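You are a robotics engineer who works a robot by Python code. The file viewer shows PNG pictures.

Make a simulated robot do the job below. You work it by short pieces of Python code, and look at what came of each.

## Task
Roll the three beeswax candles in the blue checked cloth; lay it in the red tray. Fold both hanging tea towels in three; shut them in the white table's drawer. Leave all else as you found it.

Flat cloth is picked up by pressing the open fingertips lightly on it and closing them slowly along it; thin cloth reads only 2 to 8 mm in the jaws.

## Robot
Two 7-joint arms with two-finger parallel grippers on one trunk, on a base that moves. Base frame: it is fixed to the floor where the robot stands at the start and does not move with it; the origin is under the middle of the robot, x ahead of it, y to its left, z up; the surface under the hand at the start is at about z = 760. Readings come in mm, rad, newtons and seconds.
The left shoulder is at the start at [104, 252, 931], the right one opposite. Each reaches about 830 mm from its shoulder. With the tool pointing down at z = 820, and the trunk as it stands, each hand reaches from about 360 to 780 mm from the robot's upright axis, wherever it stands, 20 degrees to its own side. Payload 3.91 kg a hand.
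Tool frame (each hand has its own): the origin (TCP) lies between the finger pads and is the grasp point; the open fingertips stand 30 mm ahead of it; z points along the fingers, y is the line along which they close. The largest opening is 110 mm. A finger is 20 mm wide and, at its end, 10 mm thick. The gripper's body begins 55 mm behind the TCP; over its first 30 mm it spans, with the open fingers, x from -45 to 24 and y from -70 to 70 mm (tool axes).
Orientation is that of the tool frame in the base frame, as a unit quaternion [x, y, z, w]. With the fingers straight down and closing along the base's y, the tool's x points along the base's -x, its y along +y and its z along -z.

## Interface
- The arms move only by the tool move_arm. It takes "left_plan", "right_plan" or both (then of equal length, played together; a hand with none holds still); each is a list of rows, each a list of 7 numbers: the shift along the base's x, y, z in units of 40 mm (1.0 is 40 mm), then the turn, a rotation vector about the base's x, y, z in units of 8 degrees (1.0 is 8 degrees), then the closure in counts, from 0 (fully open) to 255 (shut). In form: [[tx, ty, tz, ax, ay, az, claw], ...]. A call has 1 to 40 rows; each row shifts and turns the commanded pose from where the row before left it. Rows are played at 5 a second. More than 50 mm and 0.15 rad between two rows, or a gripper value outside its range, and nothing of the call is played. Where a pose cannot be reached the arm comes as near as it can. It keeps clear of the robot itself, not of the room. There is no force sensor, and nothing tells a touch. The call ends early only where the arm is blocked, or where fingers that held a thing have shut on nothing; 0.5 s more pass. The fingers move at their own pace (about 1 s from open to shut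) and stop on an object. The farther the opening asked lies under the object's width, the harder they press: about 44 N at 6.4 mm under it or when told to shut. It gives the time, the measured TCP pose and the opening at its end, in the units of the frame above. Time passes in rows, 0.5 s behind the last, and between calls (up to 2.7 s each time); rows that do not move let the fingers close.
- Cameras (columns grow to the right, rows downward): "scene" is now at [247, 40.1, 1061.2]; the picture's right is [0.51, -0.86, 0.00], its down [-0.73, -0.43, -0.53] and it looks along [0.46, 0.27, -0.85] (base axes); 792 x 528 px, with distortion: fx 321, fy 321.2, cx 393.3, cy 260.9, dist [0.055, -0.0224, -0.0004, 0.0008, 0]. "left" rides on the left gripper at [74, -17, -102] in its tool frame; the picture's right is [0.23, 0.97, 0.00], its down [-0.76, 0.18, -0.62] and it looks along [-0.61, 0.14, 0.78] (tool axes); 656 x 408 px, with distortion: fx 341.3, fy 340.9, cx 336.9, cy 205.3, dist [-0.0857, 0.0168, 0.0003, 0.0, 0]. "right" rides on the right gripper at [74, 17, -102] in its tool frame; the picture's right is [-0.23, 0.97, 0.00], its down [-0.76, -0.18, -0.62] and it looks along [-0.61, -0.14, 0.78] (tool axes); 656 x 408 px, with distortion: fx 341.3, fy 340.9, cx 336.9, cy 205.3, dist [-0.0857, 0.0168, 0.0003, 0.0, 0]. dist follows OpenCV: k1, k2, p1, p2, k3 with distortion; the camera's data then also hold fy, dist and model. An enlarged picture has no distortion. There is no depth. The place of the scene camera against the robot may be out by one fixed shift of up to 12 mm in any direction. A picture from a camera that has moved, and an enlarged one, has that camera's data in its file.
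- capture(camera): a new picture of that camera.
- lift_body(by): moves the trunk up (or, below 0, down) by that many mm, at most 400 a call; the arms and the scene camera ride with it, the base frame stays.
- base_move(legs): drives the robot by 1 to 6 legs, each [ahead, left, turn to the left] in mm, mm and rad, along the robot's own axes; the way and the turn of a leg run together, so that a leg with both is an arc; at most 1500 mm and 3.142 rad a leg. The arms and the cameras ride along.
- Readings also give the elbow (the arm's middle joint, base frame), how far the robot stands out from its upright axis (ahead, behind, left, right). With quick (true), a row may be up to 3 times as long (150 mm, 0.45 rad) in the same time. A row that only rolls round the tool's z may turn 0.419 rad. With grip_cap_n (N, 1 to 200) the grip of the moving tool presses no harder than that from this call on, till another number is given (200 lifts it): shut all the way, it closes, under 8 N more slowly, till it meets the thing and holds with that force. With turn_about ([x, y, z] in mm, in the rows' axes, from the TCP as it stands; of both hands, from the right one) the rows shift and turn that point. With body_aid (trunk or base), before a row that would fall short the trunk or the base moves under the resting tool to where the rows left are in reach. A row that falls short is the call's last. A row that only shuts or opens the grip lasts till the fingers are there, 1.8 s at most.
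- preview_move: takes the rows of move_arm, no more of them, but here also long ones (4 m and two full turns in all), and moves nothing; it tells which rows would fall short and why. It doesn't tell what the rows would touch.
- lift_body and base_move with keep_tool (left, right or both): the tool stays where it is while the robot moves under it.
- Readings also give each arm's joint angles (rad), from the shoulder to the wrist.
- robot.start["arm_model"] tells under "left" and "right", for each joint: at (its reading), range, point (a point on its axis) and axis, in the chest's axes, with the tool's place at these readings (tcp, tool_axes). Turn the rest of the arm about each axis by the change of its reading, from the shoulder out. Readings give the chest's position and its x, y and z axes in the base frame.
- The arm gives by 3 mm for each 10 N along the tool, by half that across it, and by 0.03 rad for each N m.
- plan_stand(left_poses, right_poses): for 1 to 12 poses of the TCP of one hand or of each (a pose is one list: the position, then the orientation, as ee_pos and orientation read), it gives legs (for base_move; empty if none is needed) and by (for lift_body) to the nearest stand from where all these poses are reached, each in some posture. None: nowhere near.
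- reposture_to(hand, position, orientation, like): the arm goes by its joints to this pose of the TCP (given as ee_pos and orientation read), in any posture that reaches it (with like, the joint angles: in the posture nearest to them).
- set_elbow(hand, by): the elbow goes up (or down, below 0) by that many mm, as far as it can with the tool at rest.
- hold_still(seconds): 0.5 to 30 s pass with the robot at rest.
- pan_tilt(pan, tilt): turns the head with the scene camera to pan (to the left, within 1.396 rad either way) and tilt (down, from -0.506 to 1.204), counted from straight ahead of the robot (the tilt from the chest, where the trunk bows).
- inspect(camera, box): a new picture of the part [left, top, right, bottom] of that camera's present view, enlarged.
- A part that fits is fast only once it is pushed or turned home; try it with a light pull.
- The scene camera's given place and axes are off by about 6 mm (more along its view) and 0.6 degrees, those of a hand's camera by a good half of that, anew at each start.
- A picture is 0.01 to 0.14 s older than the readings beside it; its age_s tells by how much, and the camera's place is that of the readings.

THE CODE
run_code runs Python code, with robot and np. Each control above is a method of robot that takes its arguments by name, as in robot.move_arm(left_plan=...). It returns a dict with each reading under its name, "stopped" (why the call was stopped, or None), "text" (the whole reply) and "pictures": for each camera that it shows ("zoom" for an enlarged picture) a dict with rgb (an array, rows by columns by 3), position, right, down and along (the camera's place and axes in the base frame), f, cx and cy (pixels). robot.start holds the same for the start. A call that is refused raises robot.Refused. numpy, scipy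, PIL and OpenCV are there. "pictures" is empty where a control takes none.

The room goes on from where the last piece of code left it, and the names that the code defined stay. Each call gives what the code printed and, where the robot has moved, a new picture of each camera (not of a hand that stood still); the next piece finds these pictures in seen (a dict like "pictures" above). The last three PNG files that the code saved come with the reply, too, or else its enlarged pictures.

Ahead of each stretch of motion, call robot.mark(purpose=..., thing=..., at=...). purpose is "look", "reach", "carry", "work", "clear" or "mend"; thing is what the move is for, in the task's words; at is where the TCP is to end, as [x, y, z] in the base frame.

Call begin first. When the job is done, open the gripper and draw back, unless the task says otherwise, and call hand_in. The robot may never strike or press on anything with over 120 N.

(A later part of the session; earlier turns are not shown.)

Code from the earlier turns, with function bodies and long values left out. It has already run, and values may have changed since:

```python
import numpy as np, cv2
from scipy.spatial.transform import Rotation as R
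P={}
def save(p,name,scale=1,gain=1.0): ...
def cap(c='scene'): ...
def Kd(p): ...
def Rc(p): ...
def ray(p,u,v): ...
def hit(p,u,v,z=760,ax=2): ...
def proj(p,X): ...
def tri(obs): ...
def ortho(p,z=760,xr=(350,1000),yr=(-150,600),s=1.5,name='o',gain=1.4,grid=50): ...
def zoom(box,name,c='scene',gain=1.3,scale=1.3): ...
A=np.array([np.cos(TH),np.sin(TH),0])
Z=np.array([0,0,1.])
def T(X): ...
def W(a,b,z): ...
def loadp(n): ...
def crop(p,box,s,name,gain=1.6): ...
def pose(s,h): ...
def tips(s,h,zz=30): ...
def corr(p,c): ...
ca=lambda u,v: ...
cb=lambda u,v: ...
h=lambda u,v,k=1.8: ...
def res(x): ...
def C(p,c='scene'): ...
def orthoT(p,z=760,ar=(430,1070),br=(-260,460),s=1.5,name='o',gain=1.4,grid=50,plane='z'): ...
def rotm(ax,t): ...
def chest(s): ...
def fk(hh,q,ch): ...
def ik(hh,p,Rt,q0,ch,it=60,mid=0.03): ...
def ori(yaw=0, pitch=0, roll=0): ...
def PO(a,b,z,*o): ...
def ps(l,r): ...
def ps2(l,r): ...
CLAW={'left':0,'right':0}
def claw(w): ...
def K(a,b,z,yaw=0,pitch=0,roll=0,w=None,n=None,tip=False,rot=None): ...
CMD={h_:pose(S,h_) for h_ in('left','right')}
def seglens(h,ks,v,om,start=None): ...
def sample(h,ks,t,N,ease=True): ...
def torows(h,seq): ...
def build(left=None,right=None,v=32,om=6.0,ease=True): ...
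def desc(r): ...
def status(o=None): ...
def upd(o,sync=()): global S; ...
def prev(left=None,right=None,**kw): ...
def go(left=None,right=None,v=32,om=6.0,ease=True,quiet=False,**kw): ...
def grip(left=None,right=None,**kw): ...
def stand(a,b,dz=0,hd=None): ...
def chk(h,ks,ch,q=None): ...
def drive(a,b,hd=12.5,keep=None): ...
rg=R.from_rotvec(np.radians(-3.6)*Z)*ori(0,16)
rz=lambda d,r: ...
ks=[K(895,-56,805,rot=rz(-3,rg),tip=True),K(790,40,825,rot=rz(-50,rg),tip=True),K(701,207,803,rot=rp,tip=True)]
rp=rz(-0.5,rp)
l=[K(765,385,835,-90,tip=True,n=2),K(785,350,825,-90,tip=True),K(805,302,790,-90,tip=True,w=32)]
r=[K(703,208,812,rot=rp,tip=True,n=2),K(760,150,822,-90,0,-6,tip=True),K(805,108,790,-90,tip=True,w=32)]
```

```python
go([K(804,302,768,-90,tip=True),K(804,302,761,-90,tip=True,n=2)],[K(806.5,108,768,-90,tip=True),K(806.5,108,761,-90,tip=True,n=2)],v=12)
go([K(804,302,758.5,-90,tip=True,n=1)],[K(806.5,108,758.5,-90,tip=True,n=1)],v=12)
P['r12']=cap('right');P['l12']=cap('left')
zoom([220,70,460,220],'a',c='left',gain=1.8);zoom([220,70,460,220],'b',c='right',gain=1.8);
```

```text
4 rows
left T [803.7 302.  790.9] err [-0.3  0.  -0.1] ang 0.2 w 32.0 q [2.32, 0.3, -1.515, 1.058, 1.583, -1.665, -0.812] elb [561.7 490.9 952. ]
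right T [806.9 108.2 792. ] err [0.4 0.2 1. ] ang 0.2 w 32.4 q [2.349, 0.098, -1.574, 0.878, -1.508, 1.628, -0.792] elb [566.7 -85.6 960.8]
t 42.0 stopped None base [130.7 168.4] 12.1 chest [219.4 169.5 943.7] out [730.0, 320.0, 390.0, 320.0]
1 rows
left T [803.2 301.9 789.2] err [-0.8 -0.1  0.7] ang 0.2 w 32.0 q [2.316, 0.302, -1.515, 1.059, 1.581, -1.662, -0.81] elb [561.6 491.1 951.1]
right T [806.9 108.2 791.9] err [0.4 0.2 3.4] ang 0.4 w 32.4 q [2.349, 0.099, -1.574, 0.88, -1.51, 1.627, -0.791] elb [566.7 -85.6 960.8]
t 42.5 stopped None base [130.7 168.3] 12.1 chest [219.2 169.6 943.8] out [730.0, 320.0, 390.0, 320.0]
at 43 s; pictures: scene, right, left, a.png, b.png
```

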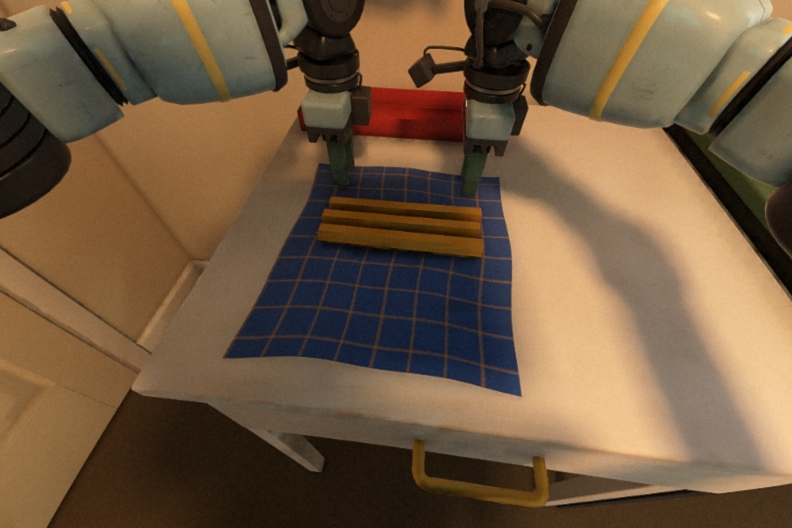

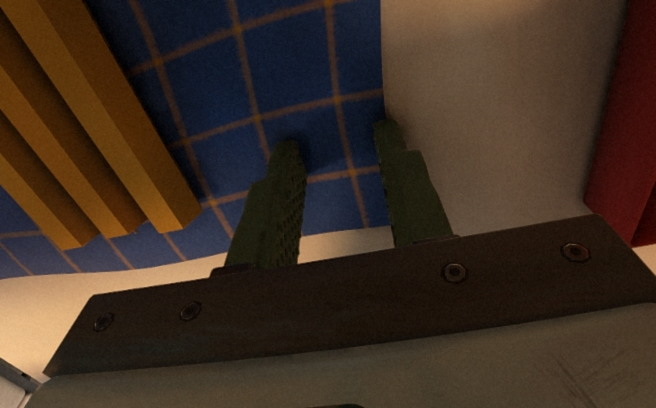

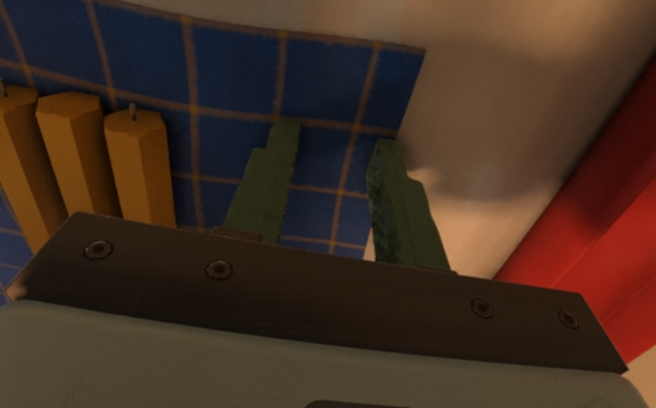

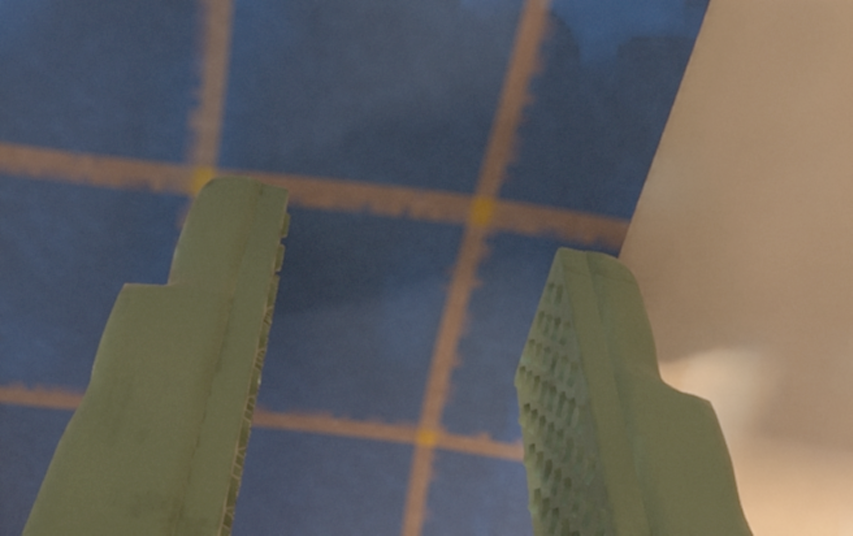

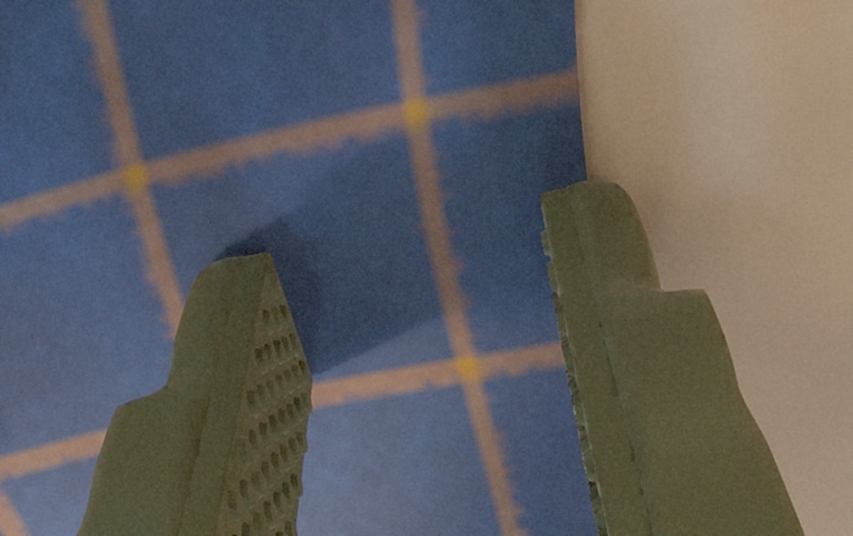

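```python
def rawrows(seqs,**kw):
    rows={h:torows(h,sq) for h,sq in seqs.items()}
    o=robot.move_arm(**{h+'_plan':r for h,r in rows.items()},**kw)
    for h,sq in seqs.items(): CMD[h]=sq[-1][:2]; CLAW[h]=sq[-1][2]
    upd(o)
    if o['stopped']: print('STOPPED',o['text']); upd(o,seqs.keys())
    status(); return o
def pinchseq(h,w0,shift,dz=0,step=4,hold=2):
    p,r=CMD[h]; p=p+dz*Z; sq=[(p,r,CLAW[h])] if dz else []
    n=int(round(w0/step))
    for i in range(1,n+1): sq.append((p+shift*min(1,i/n*1.05),r,claw(w0*(1-i/n))))
    return sq+[sq[-1]]*hold
robot.mark(purpose='work',thing='roll the candles in the blue checked cloth: pinch the far hem',at=list(W(790,108,790)))
rawrows(dict(left=pinchseq('left',32,-15*A,dz=-1.1),right=pinchseq('right',32,-15*A,dz=1.6)),grip_cap_n=30)
zoom([220,40,460,220],'a',c='left',gain=1.8);zoom([220,40,460,220],'b',c='right',gain=1.8);zoom([280,130,540,290],'c');
```

```text
left T [789.1 302.5 788.9] err [0.1 0.5 1.5] ang 0.3 w 1.8 q [2.311, 0.347, -1.504, 1.161, 1.583, -1.663, -0.756] elb [558.7 506.  949. ]
right T [792.2 108.5 791.6] err [0.7 0.5 1.5] ang 0.4 w 1.8 q [2.351, 0.147, -1.571, 0.995, -1.506, 1.627, -0.724] elb [ 566.4 -102.   961.1]
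t 45.0 stopped None base [130.7 168.4] 12.1 chest [219.3 169.6 943.7] out [720.0, 320.0, 410.0, 340.0]
at 45 s; pictures: scene, right, left, a.png, b.png, c.png
```

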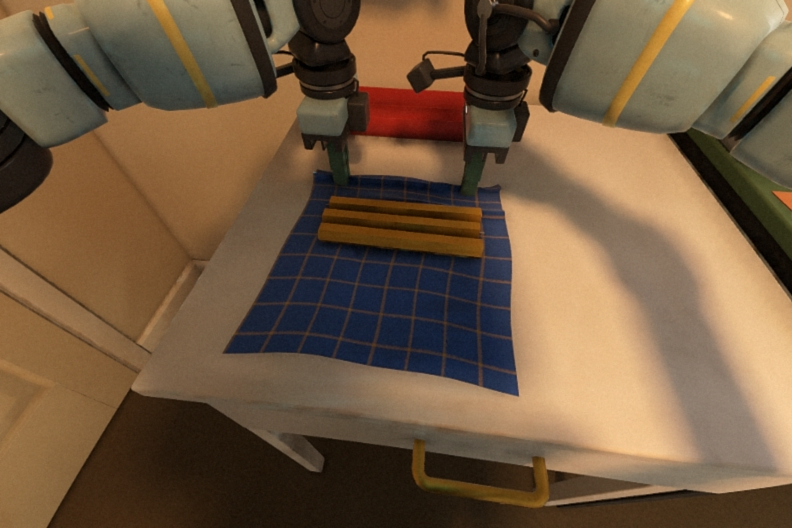

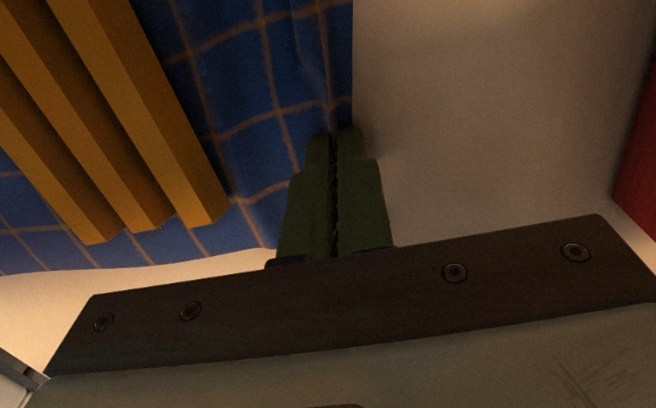

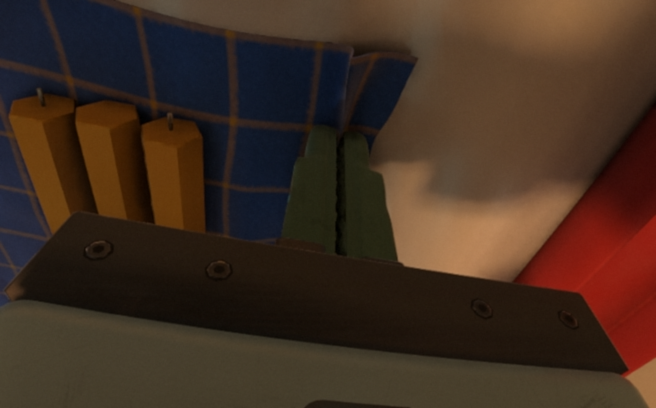

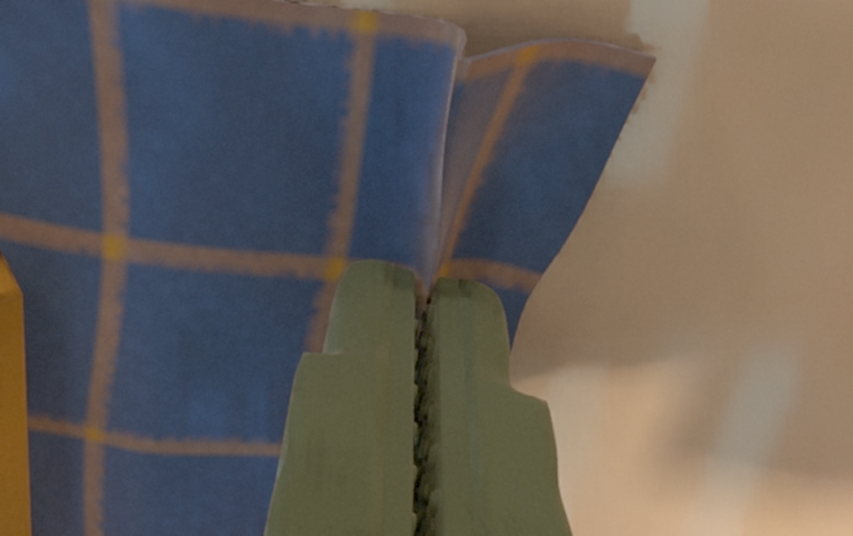

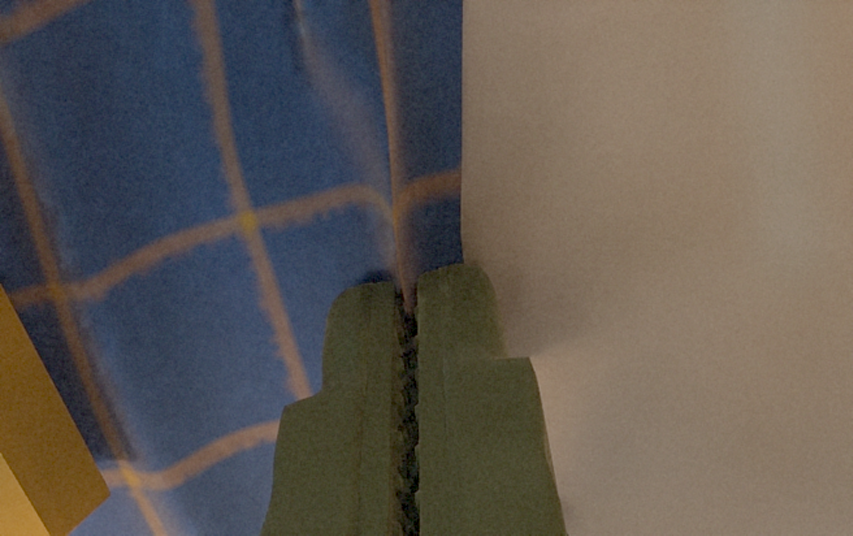

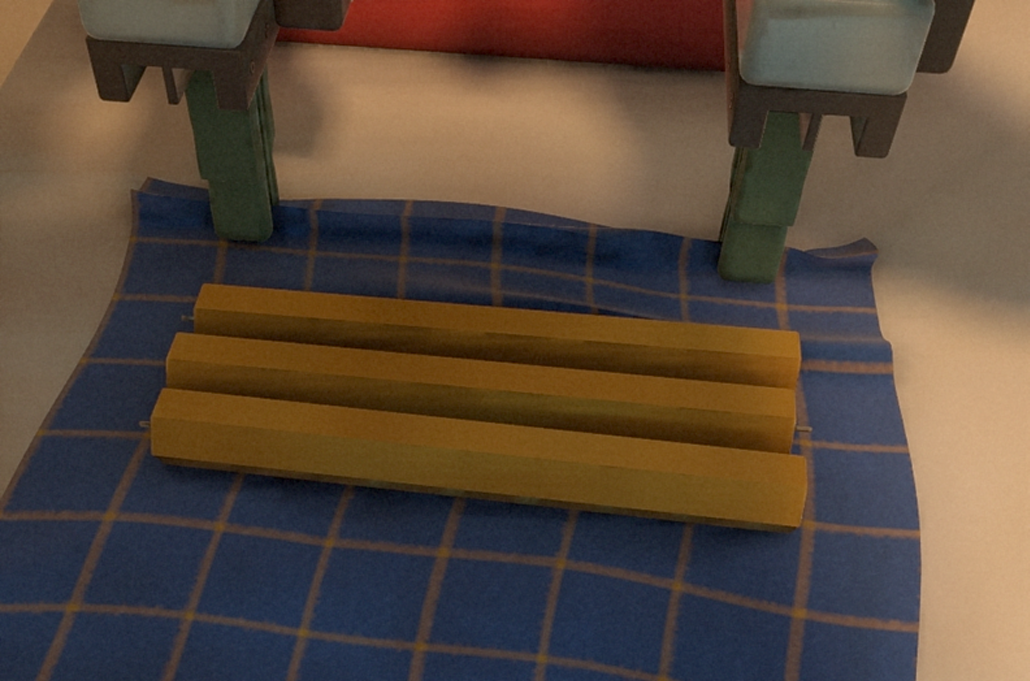

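```python
OFF={'left':np.array([-1.5,0,-1.5]),'right':np.array([1.5,0,1.3])}
def both(pts,bl,br,yaw=-90,roll=0):
    out=[]
    for h,b,sg in(('left',bl,1),('right',br,-1)):
        out.append([K(p[0]+OFF[h][0],b,p[1]+OFF[h][2],yaw,p[2],-sg*roll,tip=True,**(p[3] if len(p)>3 else {})) for p in pts])
    return out
robot.mark(purpose='work',thing='roll the candles in the blue checked cloth: far hem over the candles',at=list(W(686,108,815)))
l,r=both([(786,778,4),(768,800,18),(735,813,36)],302,108)
prev(l,r); go(l,r,v=14,om=4.5)
zoom([200,20,480,220],'a',c='left',gain=1.8);zoom([200,20,480,220],'b',c='right',gain=1.8);zoom([280,130,540,290],'c');
```

```text
7 rows: every row is in reach
9 rows
left T [715.5 301.9 835.8] err [-0.4 -0.1  0. ] ang 0.2 w 1.8 q [2.395, 0.648, -1.543, 2.019, 1.1, -1.499, -0.188] elb [516.6 597.5 969.9]
right T [719.1 107.7 838.8] err [ 0.2 -0.3  0.2] ang 0.3 w 1.8 q [2.503, 0.426, -1.658, 1.892, -1.983, 1.454, -0.063] elb [ 540.9 -193.4 1003.9]
t 47.4 stopped None base [130.8 168.3] 12.1 chest [219.8 169.4 943.4] out [610.0, 320.0, 490.0, 420.0]
at 47 s; pictures: scene, right, left, a.png, b.png, c.png
```

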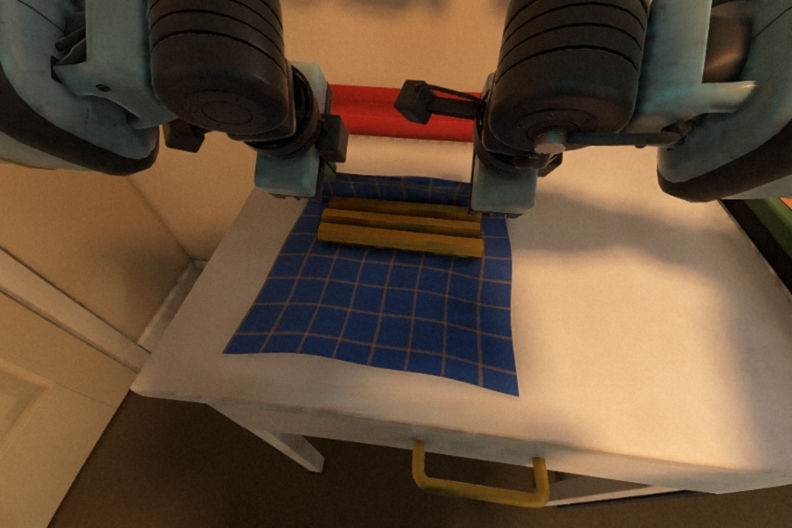

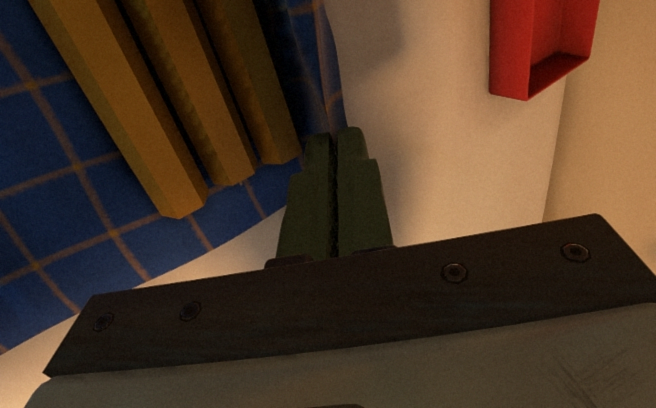

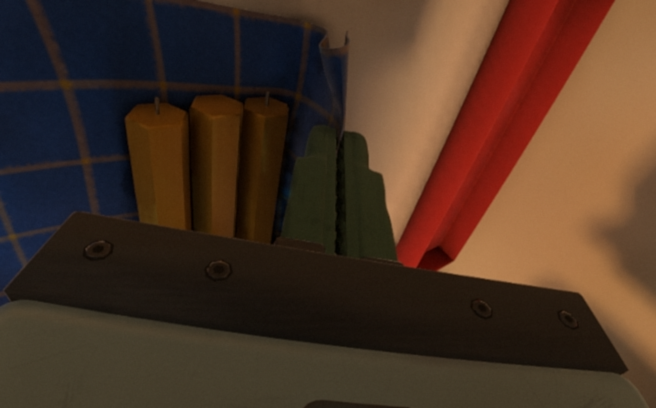

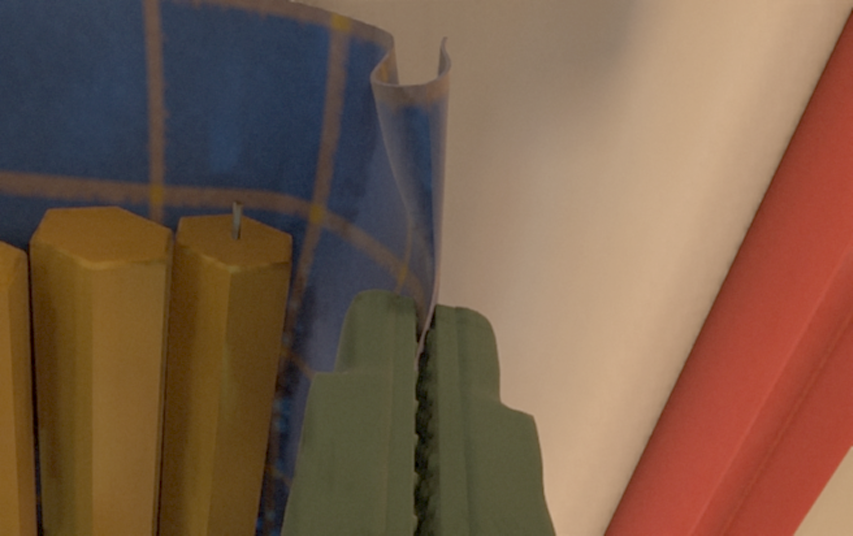

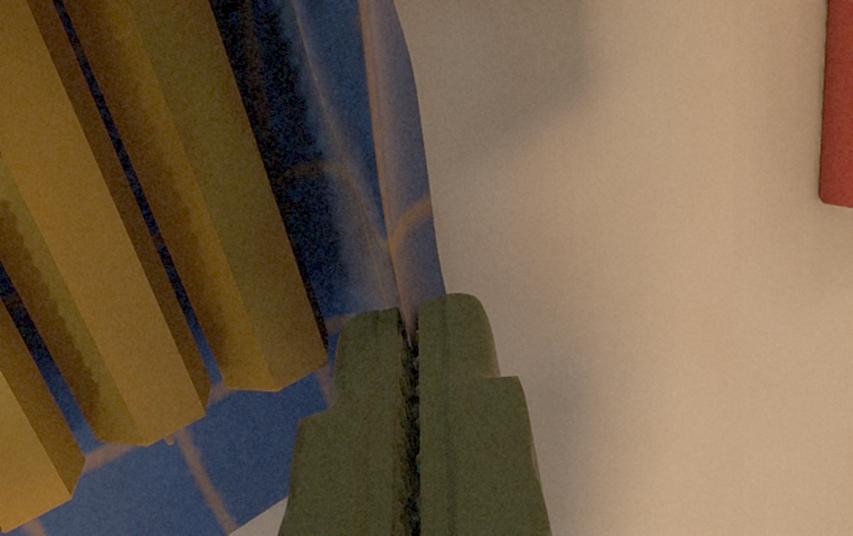

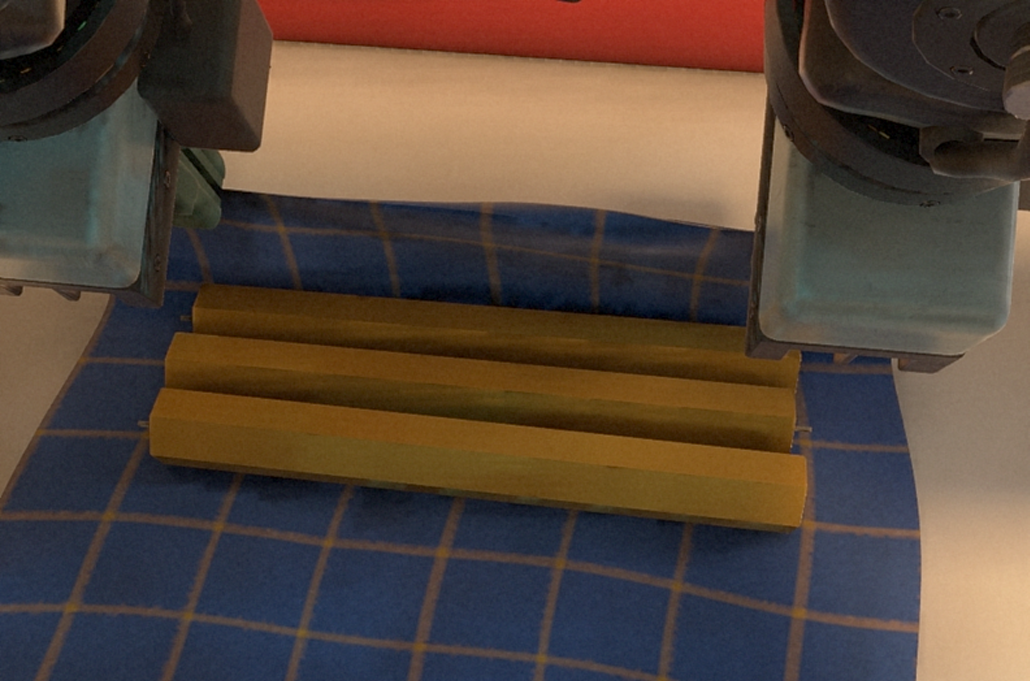

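```python
l,r=both([(710,806,47),(692,795,54)],302,108)
prev(l,r); go(l,r,v=12,om=4.5)
zoom([140,0,480,220],'a',c='left',gain=1.8);zoom([140,0,480,260],'b',c='right',gain=1.8);zoom([280,130,540,290],'c');
```

```text
3 rows: every row is in reach
5 rows
left T [666.2 302.2 811.3] err [-0.   0.2  0.2] ang 0.3 w 1.8 q [2.332, 0.693, -1.677, 2.356, 0.63, -1.592, 0.12] elb [510.3 611.  948.1]
right T [669.5 107.7 814. ] err [ 0.2 -0.3  0.1] ang 0.3 w 1.8 q [2.468, 0.426, -1.787, 2.218, -2.412, 1.588, 0.286] elb [ 543.8 -194.3  989.8]
t 48.9 stopped None base [130.7 168.4] 12.1 chest [219.6 169.5 943.9] out [570.0, 320.0, 510.0, 430.0]
at 49 s; pictures: scene, right, left, a.png, b.png, c.png
```

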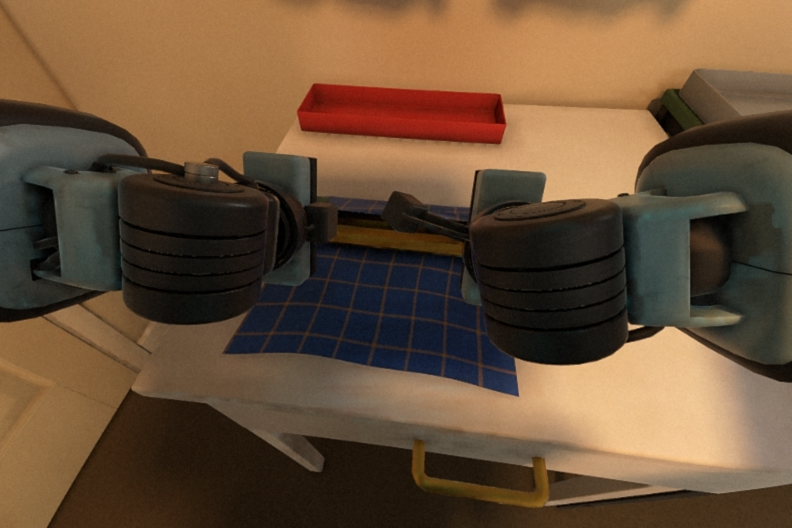

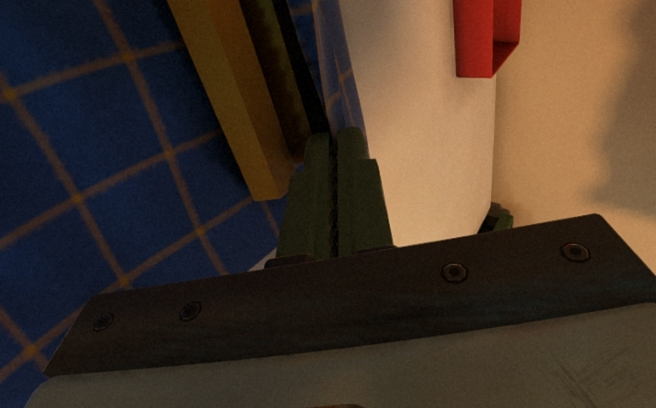

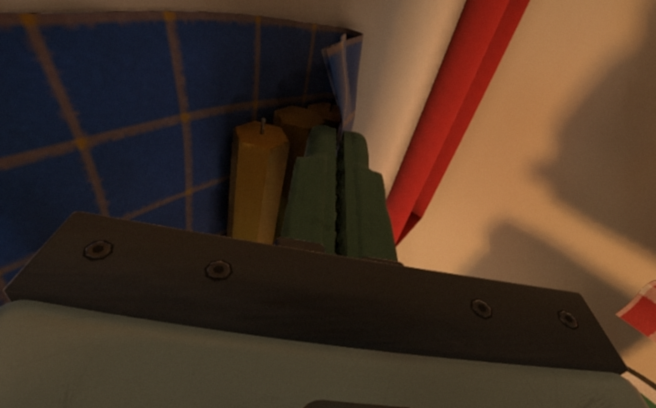

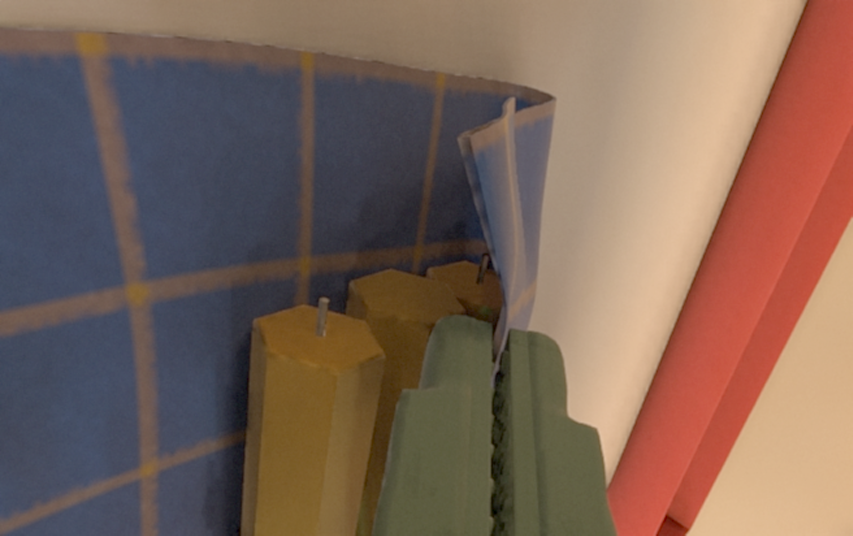

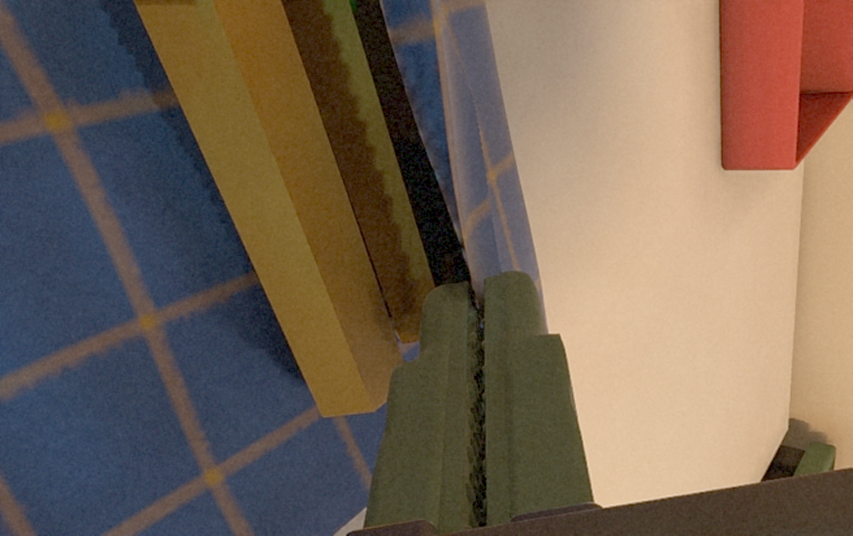

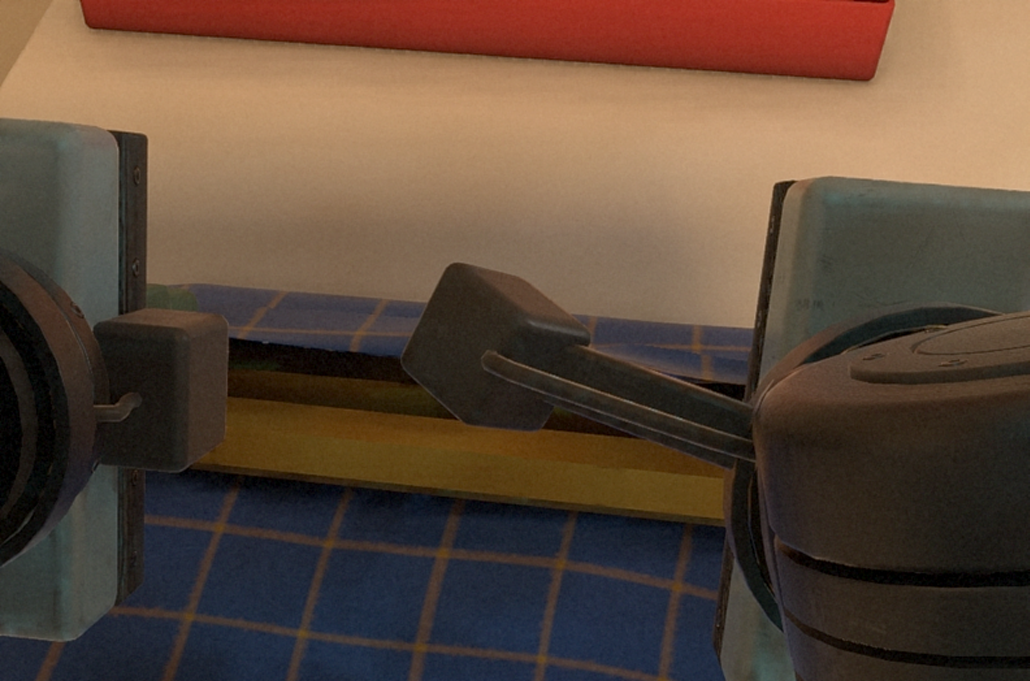

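```python
pl=C(seen['left'],'left'); P['l13']=seen['left'];P['r13']=seen['right']
orthoT(pl,z=342,ar=(745,830),br=(620,800),s=6,plane='b',name='a',grid=10,gain=2)
orthoT(pl,z=302,ar=(745,830),br=(620,800),s=6,plane='b',name='b',grid=10,gain=2)
```

```text
at 49 s; pictures: a.png, b.png
```

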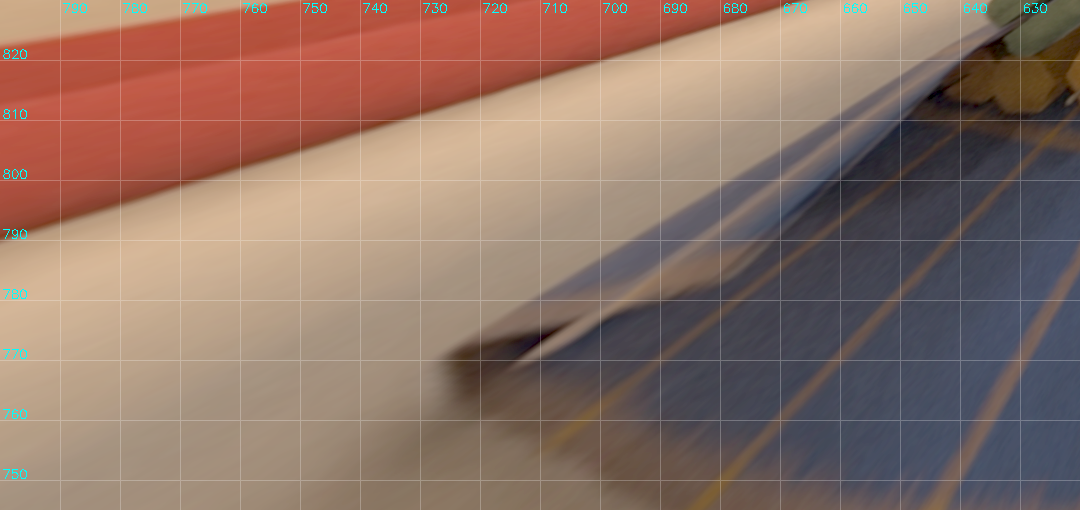

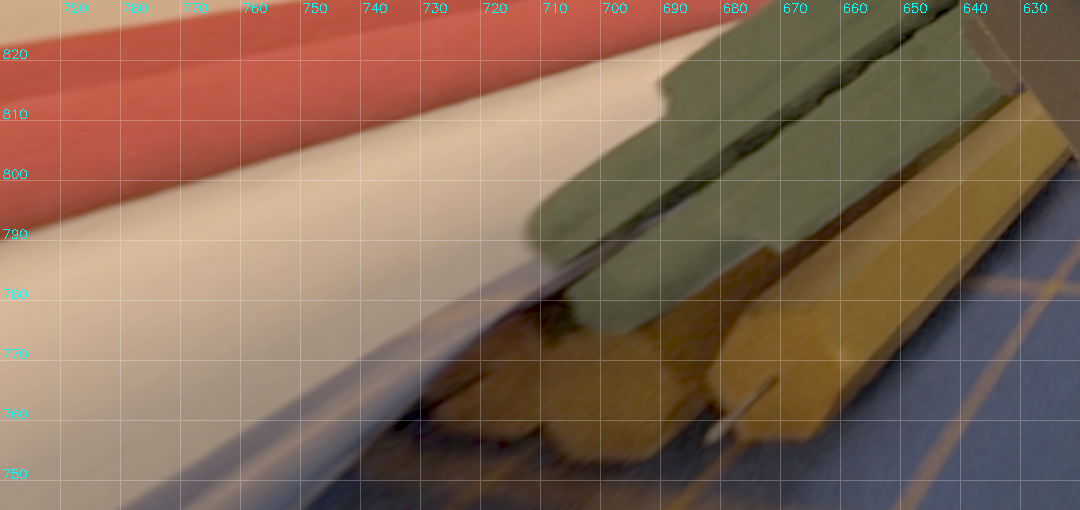

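```python
l,r=both([(699,820,48),(698,838,44)],302,108)
go(l,r,v=10,om=4.5)
zoom([140,0,480,260],'a',c='left',gain=1.9);zoom([140,0,480,260],'b',c='right',gain=1.9);zoom([280,130,540,290],'c');
```

```text
5 rows
left T [675.2 301.7 858.4] err [-0.5 -0.3  0.3] ang 0.1 w 1.8 q [2.419, 0.684, -1.543, 2.229, 0.984, -1.574, -0.031] elb [507.7 608.6 982. ]
right T [678.7 108.  860.8] err [-0.  -0.  -0.1] ang 0.2 w 1.8 q [2.538, 0.445, -1.66, 2.094, -2.096, 1.538, 0.105] elb [ 534.4 -199.5 1020. ]
t 50.4 stopped None base [130.7 168.4] 12.1 chest [218.  169.5 948.6] out [570.0, 320.0, 500.0, 430.0]
at 50 s; pictures: scene, right, left, a.png, b.png, c.png
```

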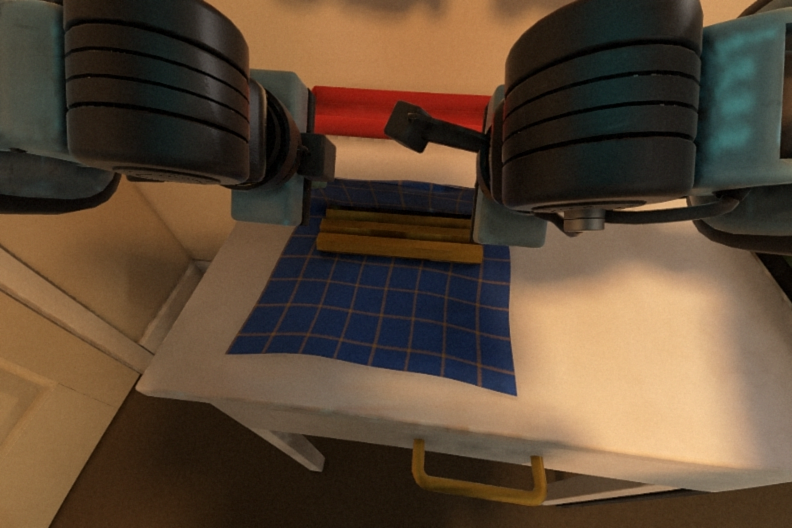

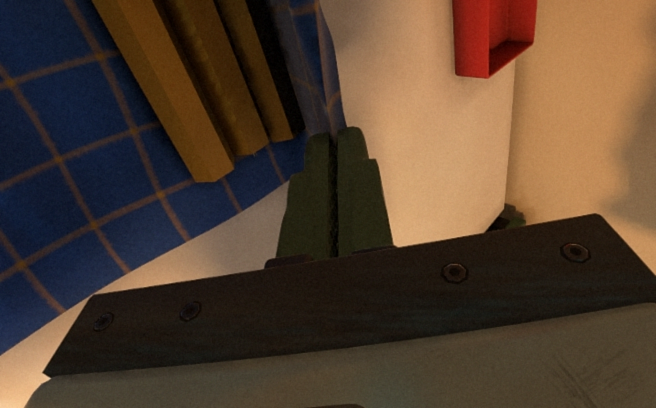

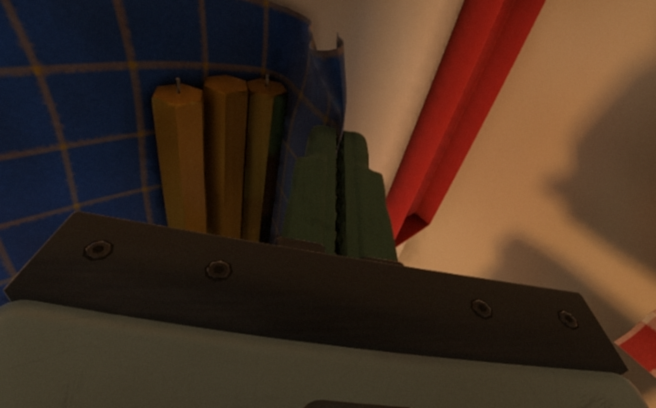

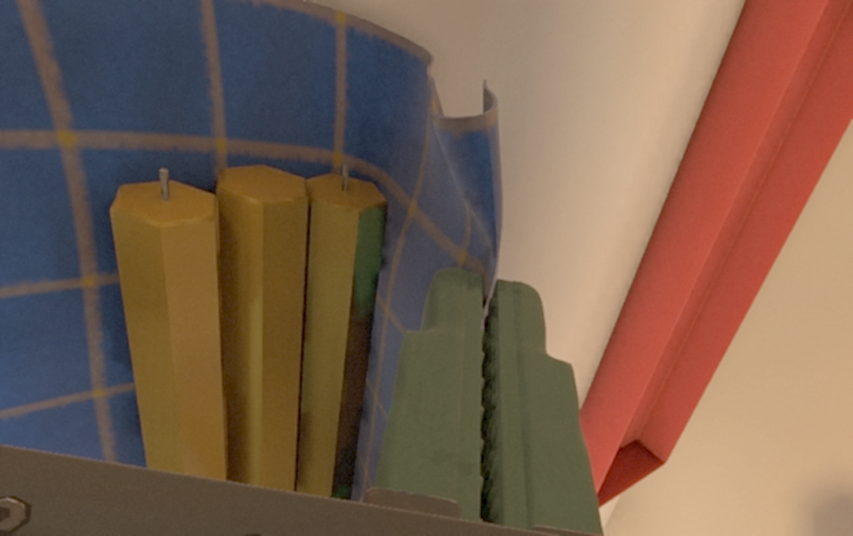

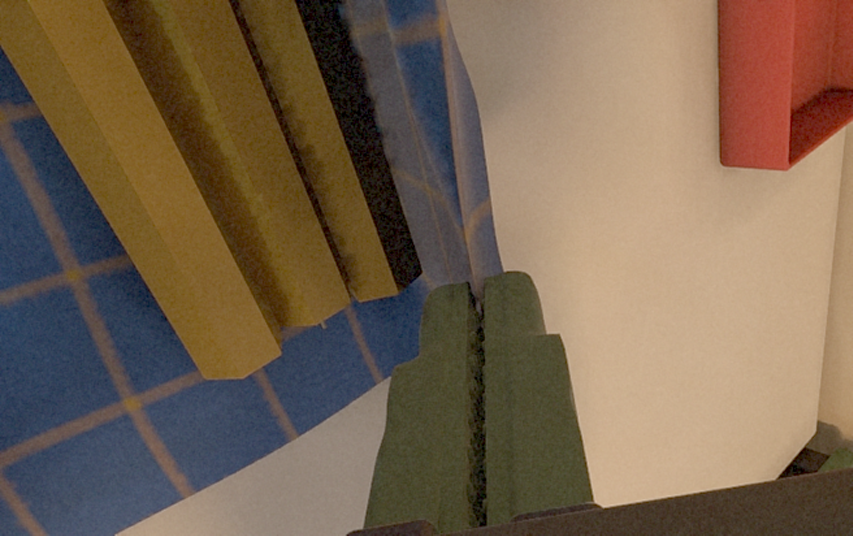

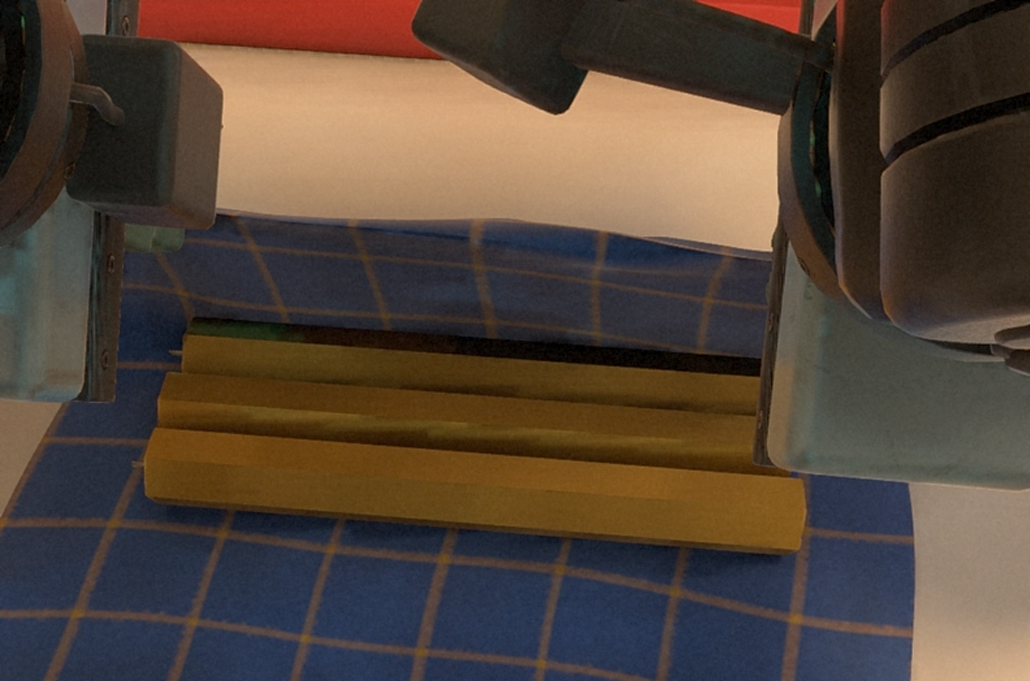

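```python
pl=C(seen['left'],'left'); pr_=C(seen['right'],'right')
orthoT(pl,z=780,ar=(600,760),br=(240,380),s=5,name='a',grid=10,gain=2)
orthoT(pr_,z=780,ar=(600,760),br=(40,200),s=5,name='b',grid=10,gain=2)
orthoT(C(seen['scene']),z=761,ar=(480,800),br=(30,380),s=3,name='c',grid=20)
```

```text
at 50 s; pictures: a.png, b.png, c.png
```

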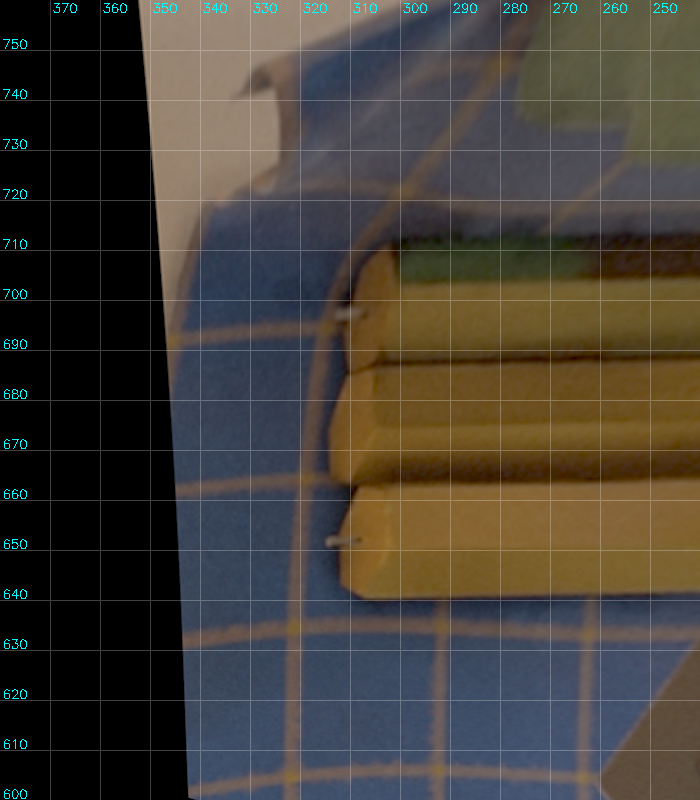

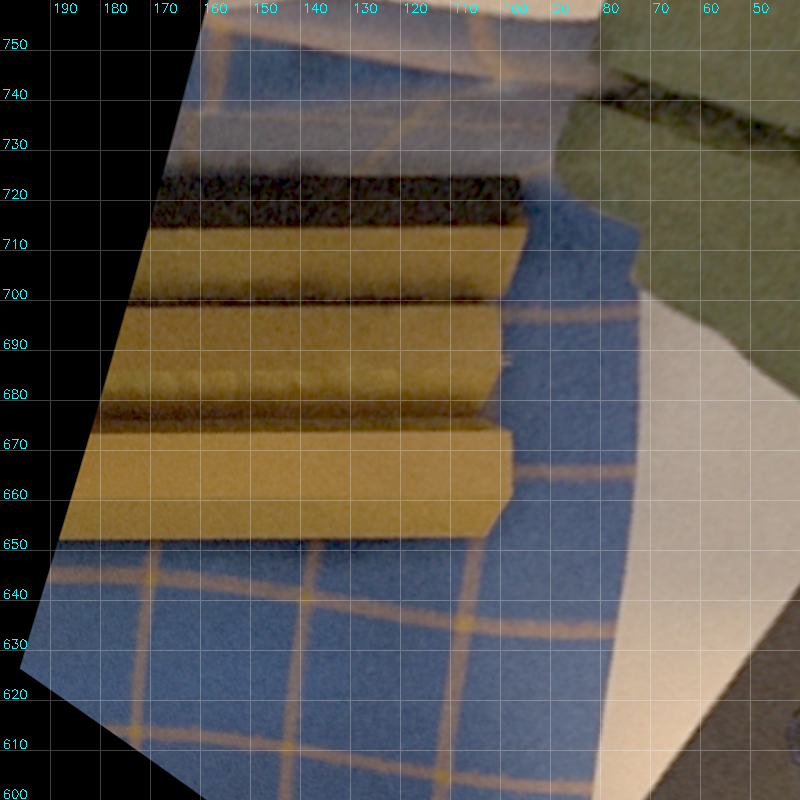

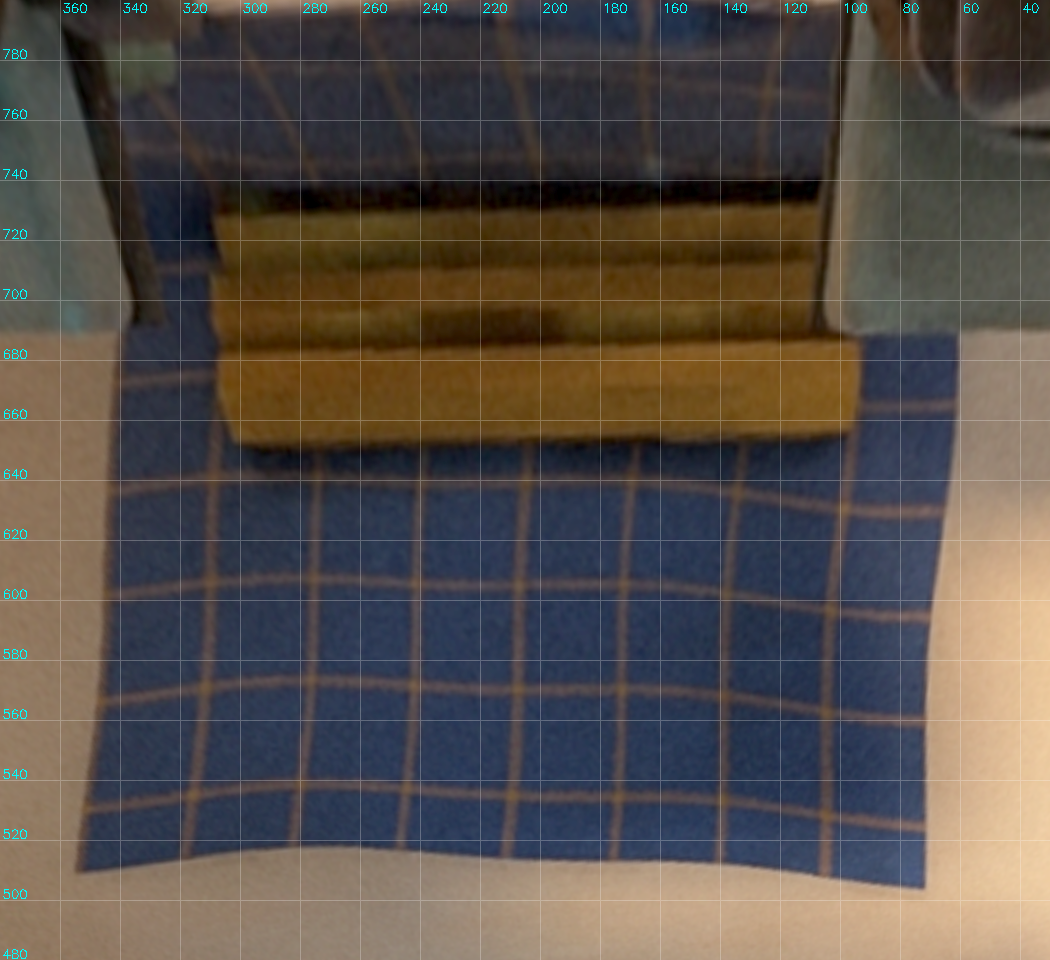

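```python
OFF={'left':np.array([-2,0,-1.5]),'right':np.array([4,0,1.3])}
robot.mark(purpose='work',thing='roll the candles in the blue checked cloth: lay the flap over',at=list(W(647,108,817)))
l,r=both([(672,827,31),(656,805,17),(651,788.5,8)],302,108)
go(l,r,v=13,om=5)
P['l14']=zoom([140,0,480,260],'a',c='left',gain=1.9);P['r14']=zoom([140,0,480,260],'b',c='right',gain=1.9);zoom([280,150,540,310],'c');
```

```text
8 rows
left T [643.9 301.8 817. ] err [-0.9 -0.2  0.3] ang 0.4 w 1.8 q [2.361, 0.63, -1.478, 1.962, 1.567, -1.644, -0.243] elb [519.6 592.8 967.1]
right T [651.1 107.9 819.8] err [ 0.3 -0.1  0.3] ang 0.3 w 1.8 q [2.423, 0.415, -1.548, 1.82, -1.541, 1.593, -0.169] elb [ 544.8 -190.4  988. ]
t 52.6 stopped None base [130.7 168.3] 12.1 chest [218.4 169.6 947.3] out [570.0, 320.0, 490.0, 420.0]
at 53 s; pictures: scene, right, left, a.png, b.png, c.png
```

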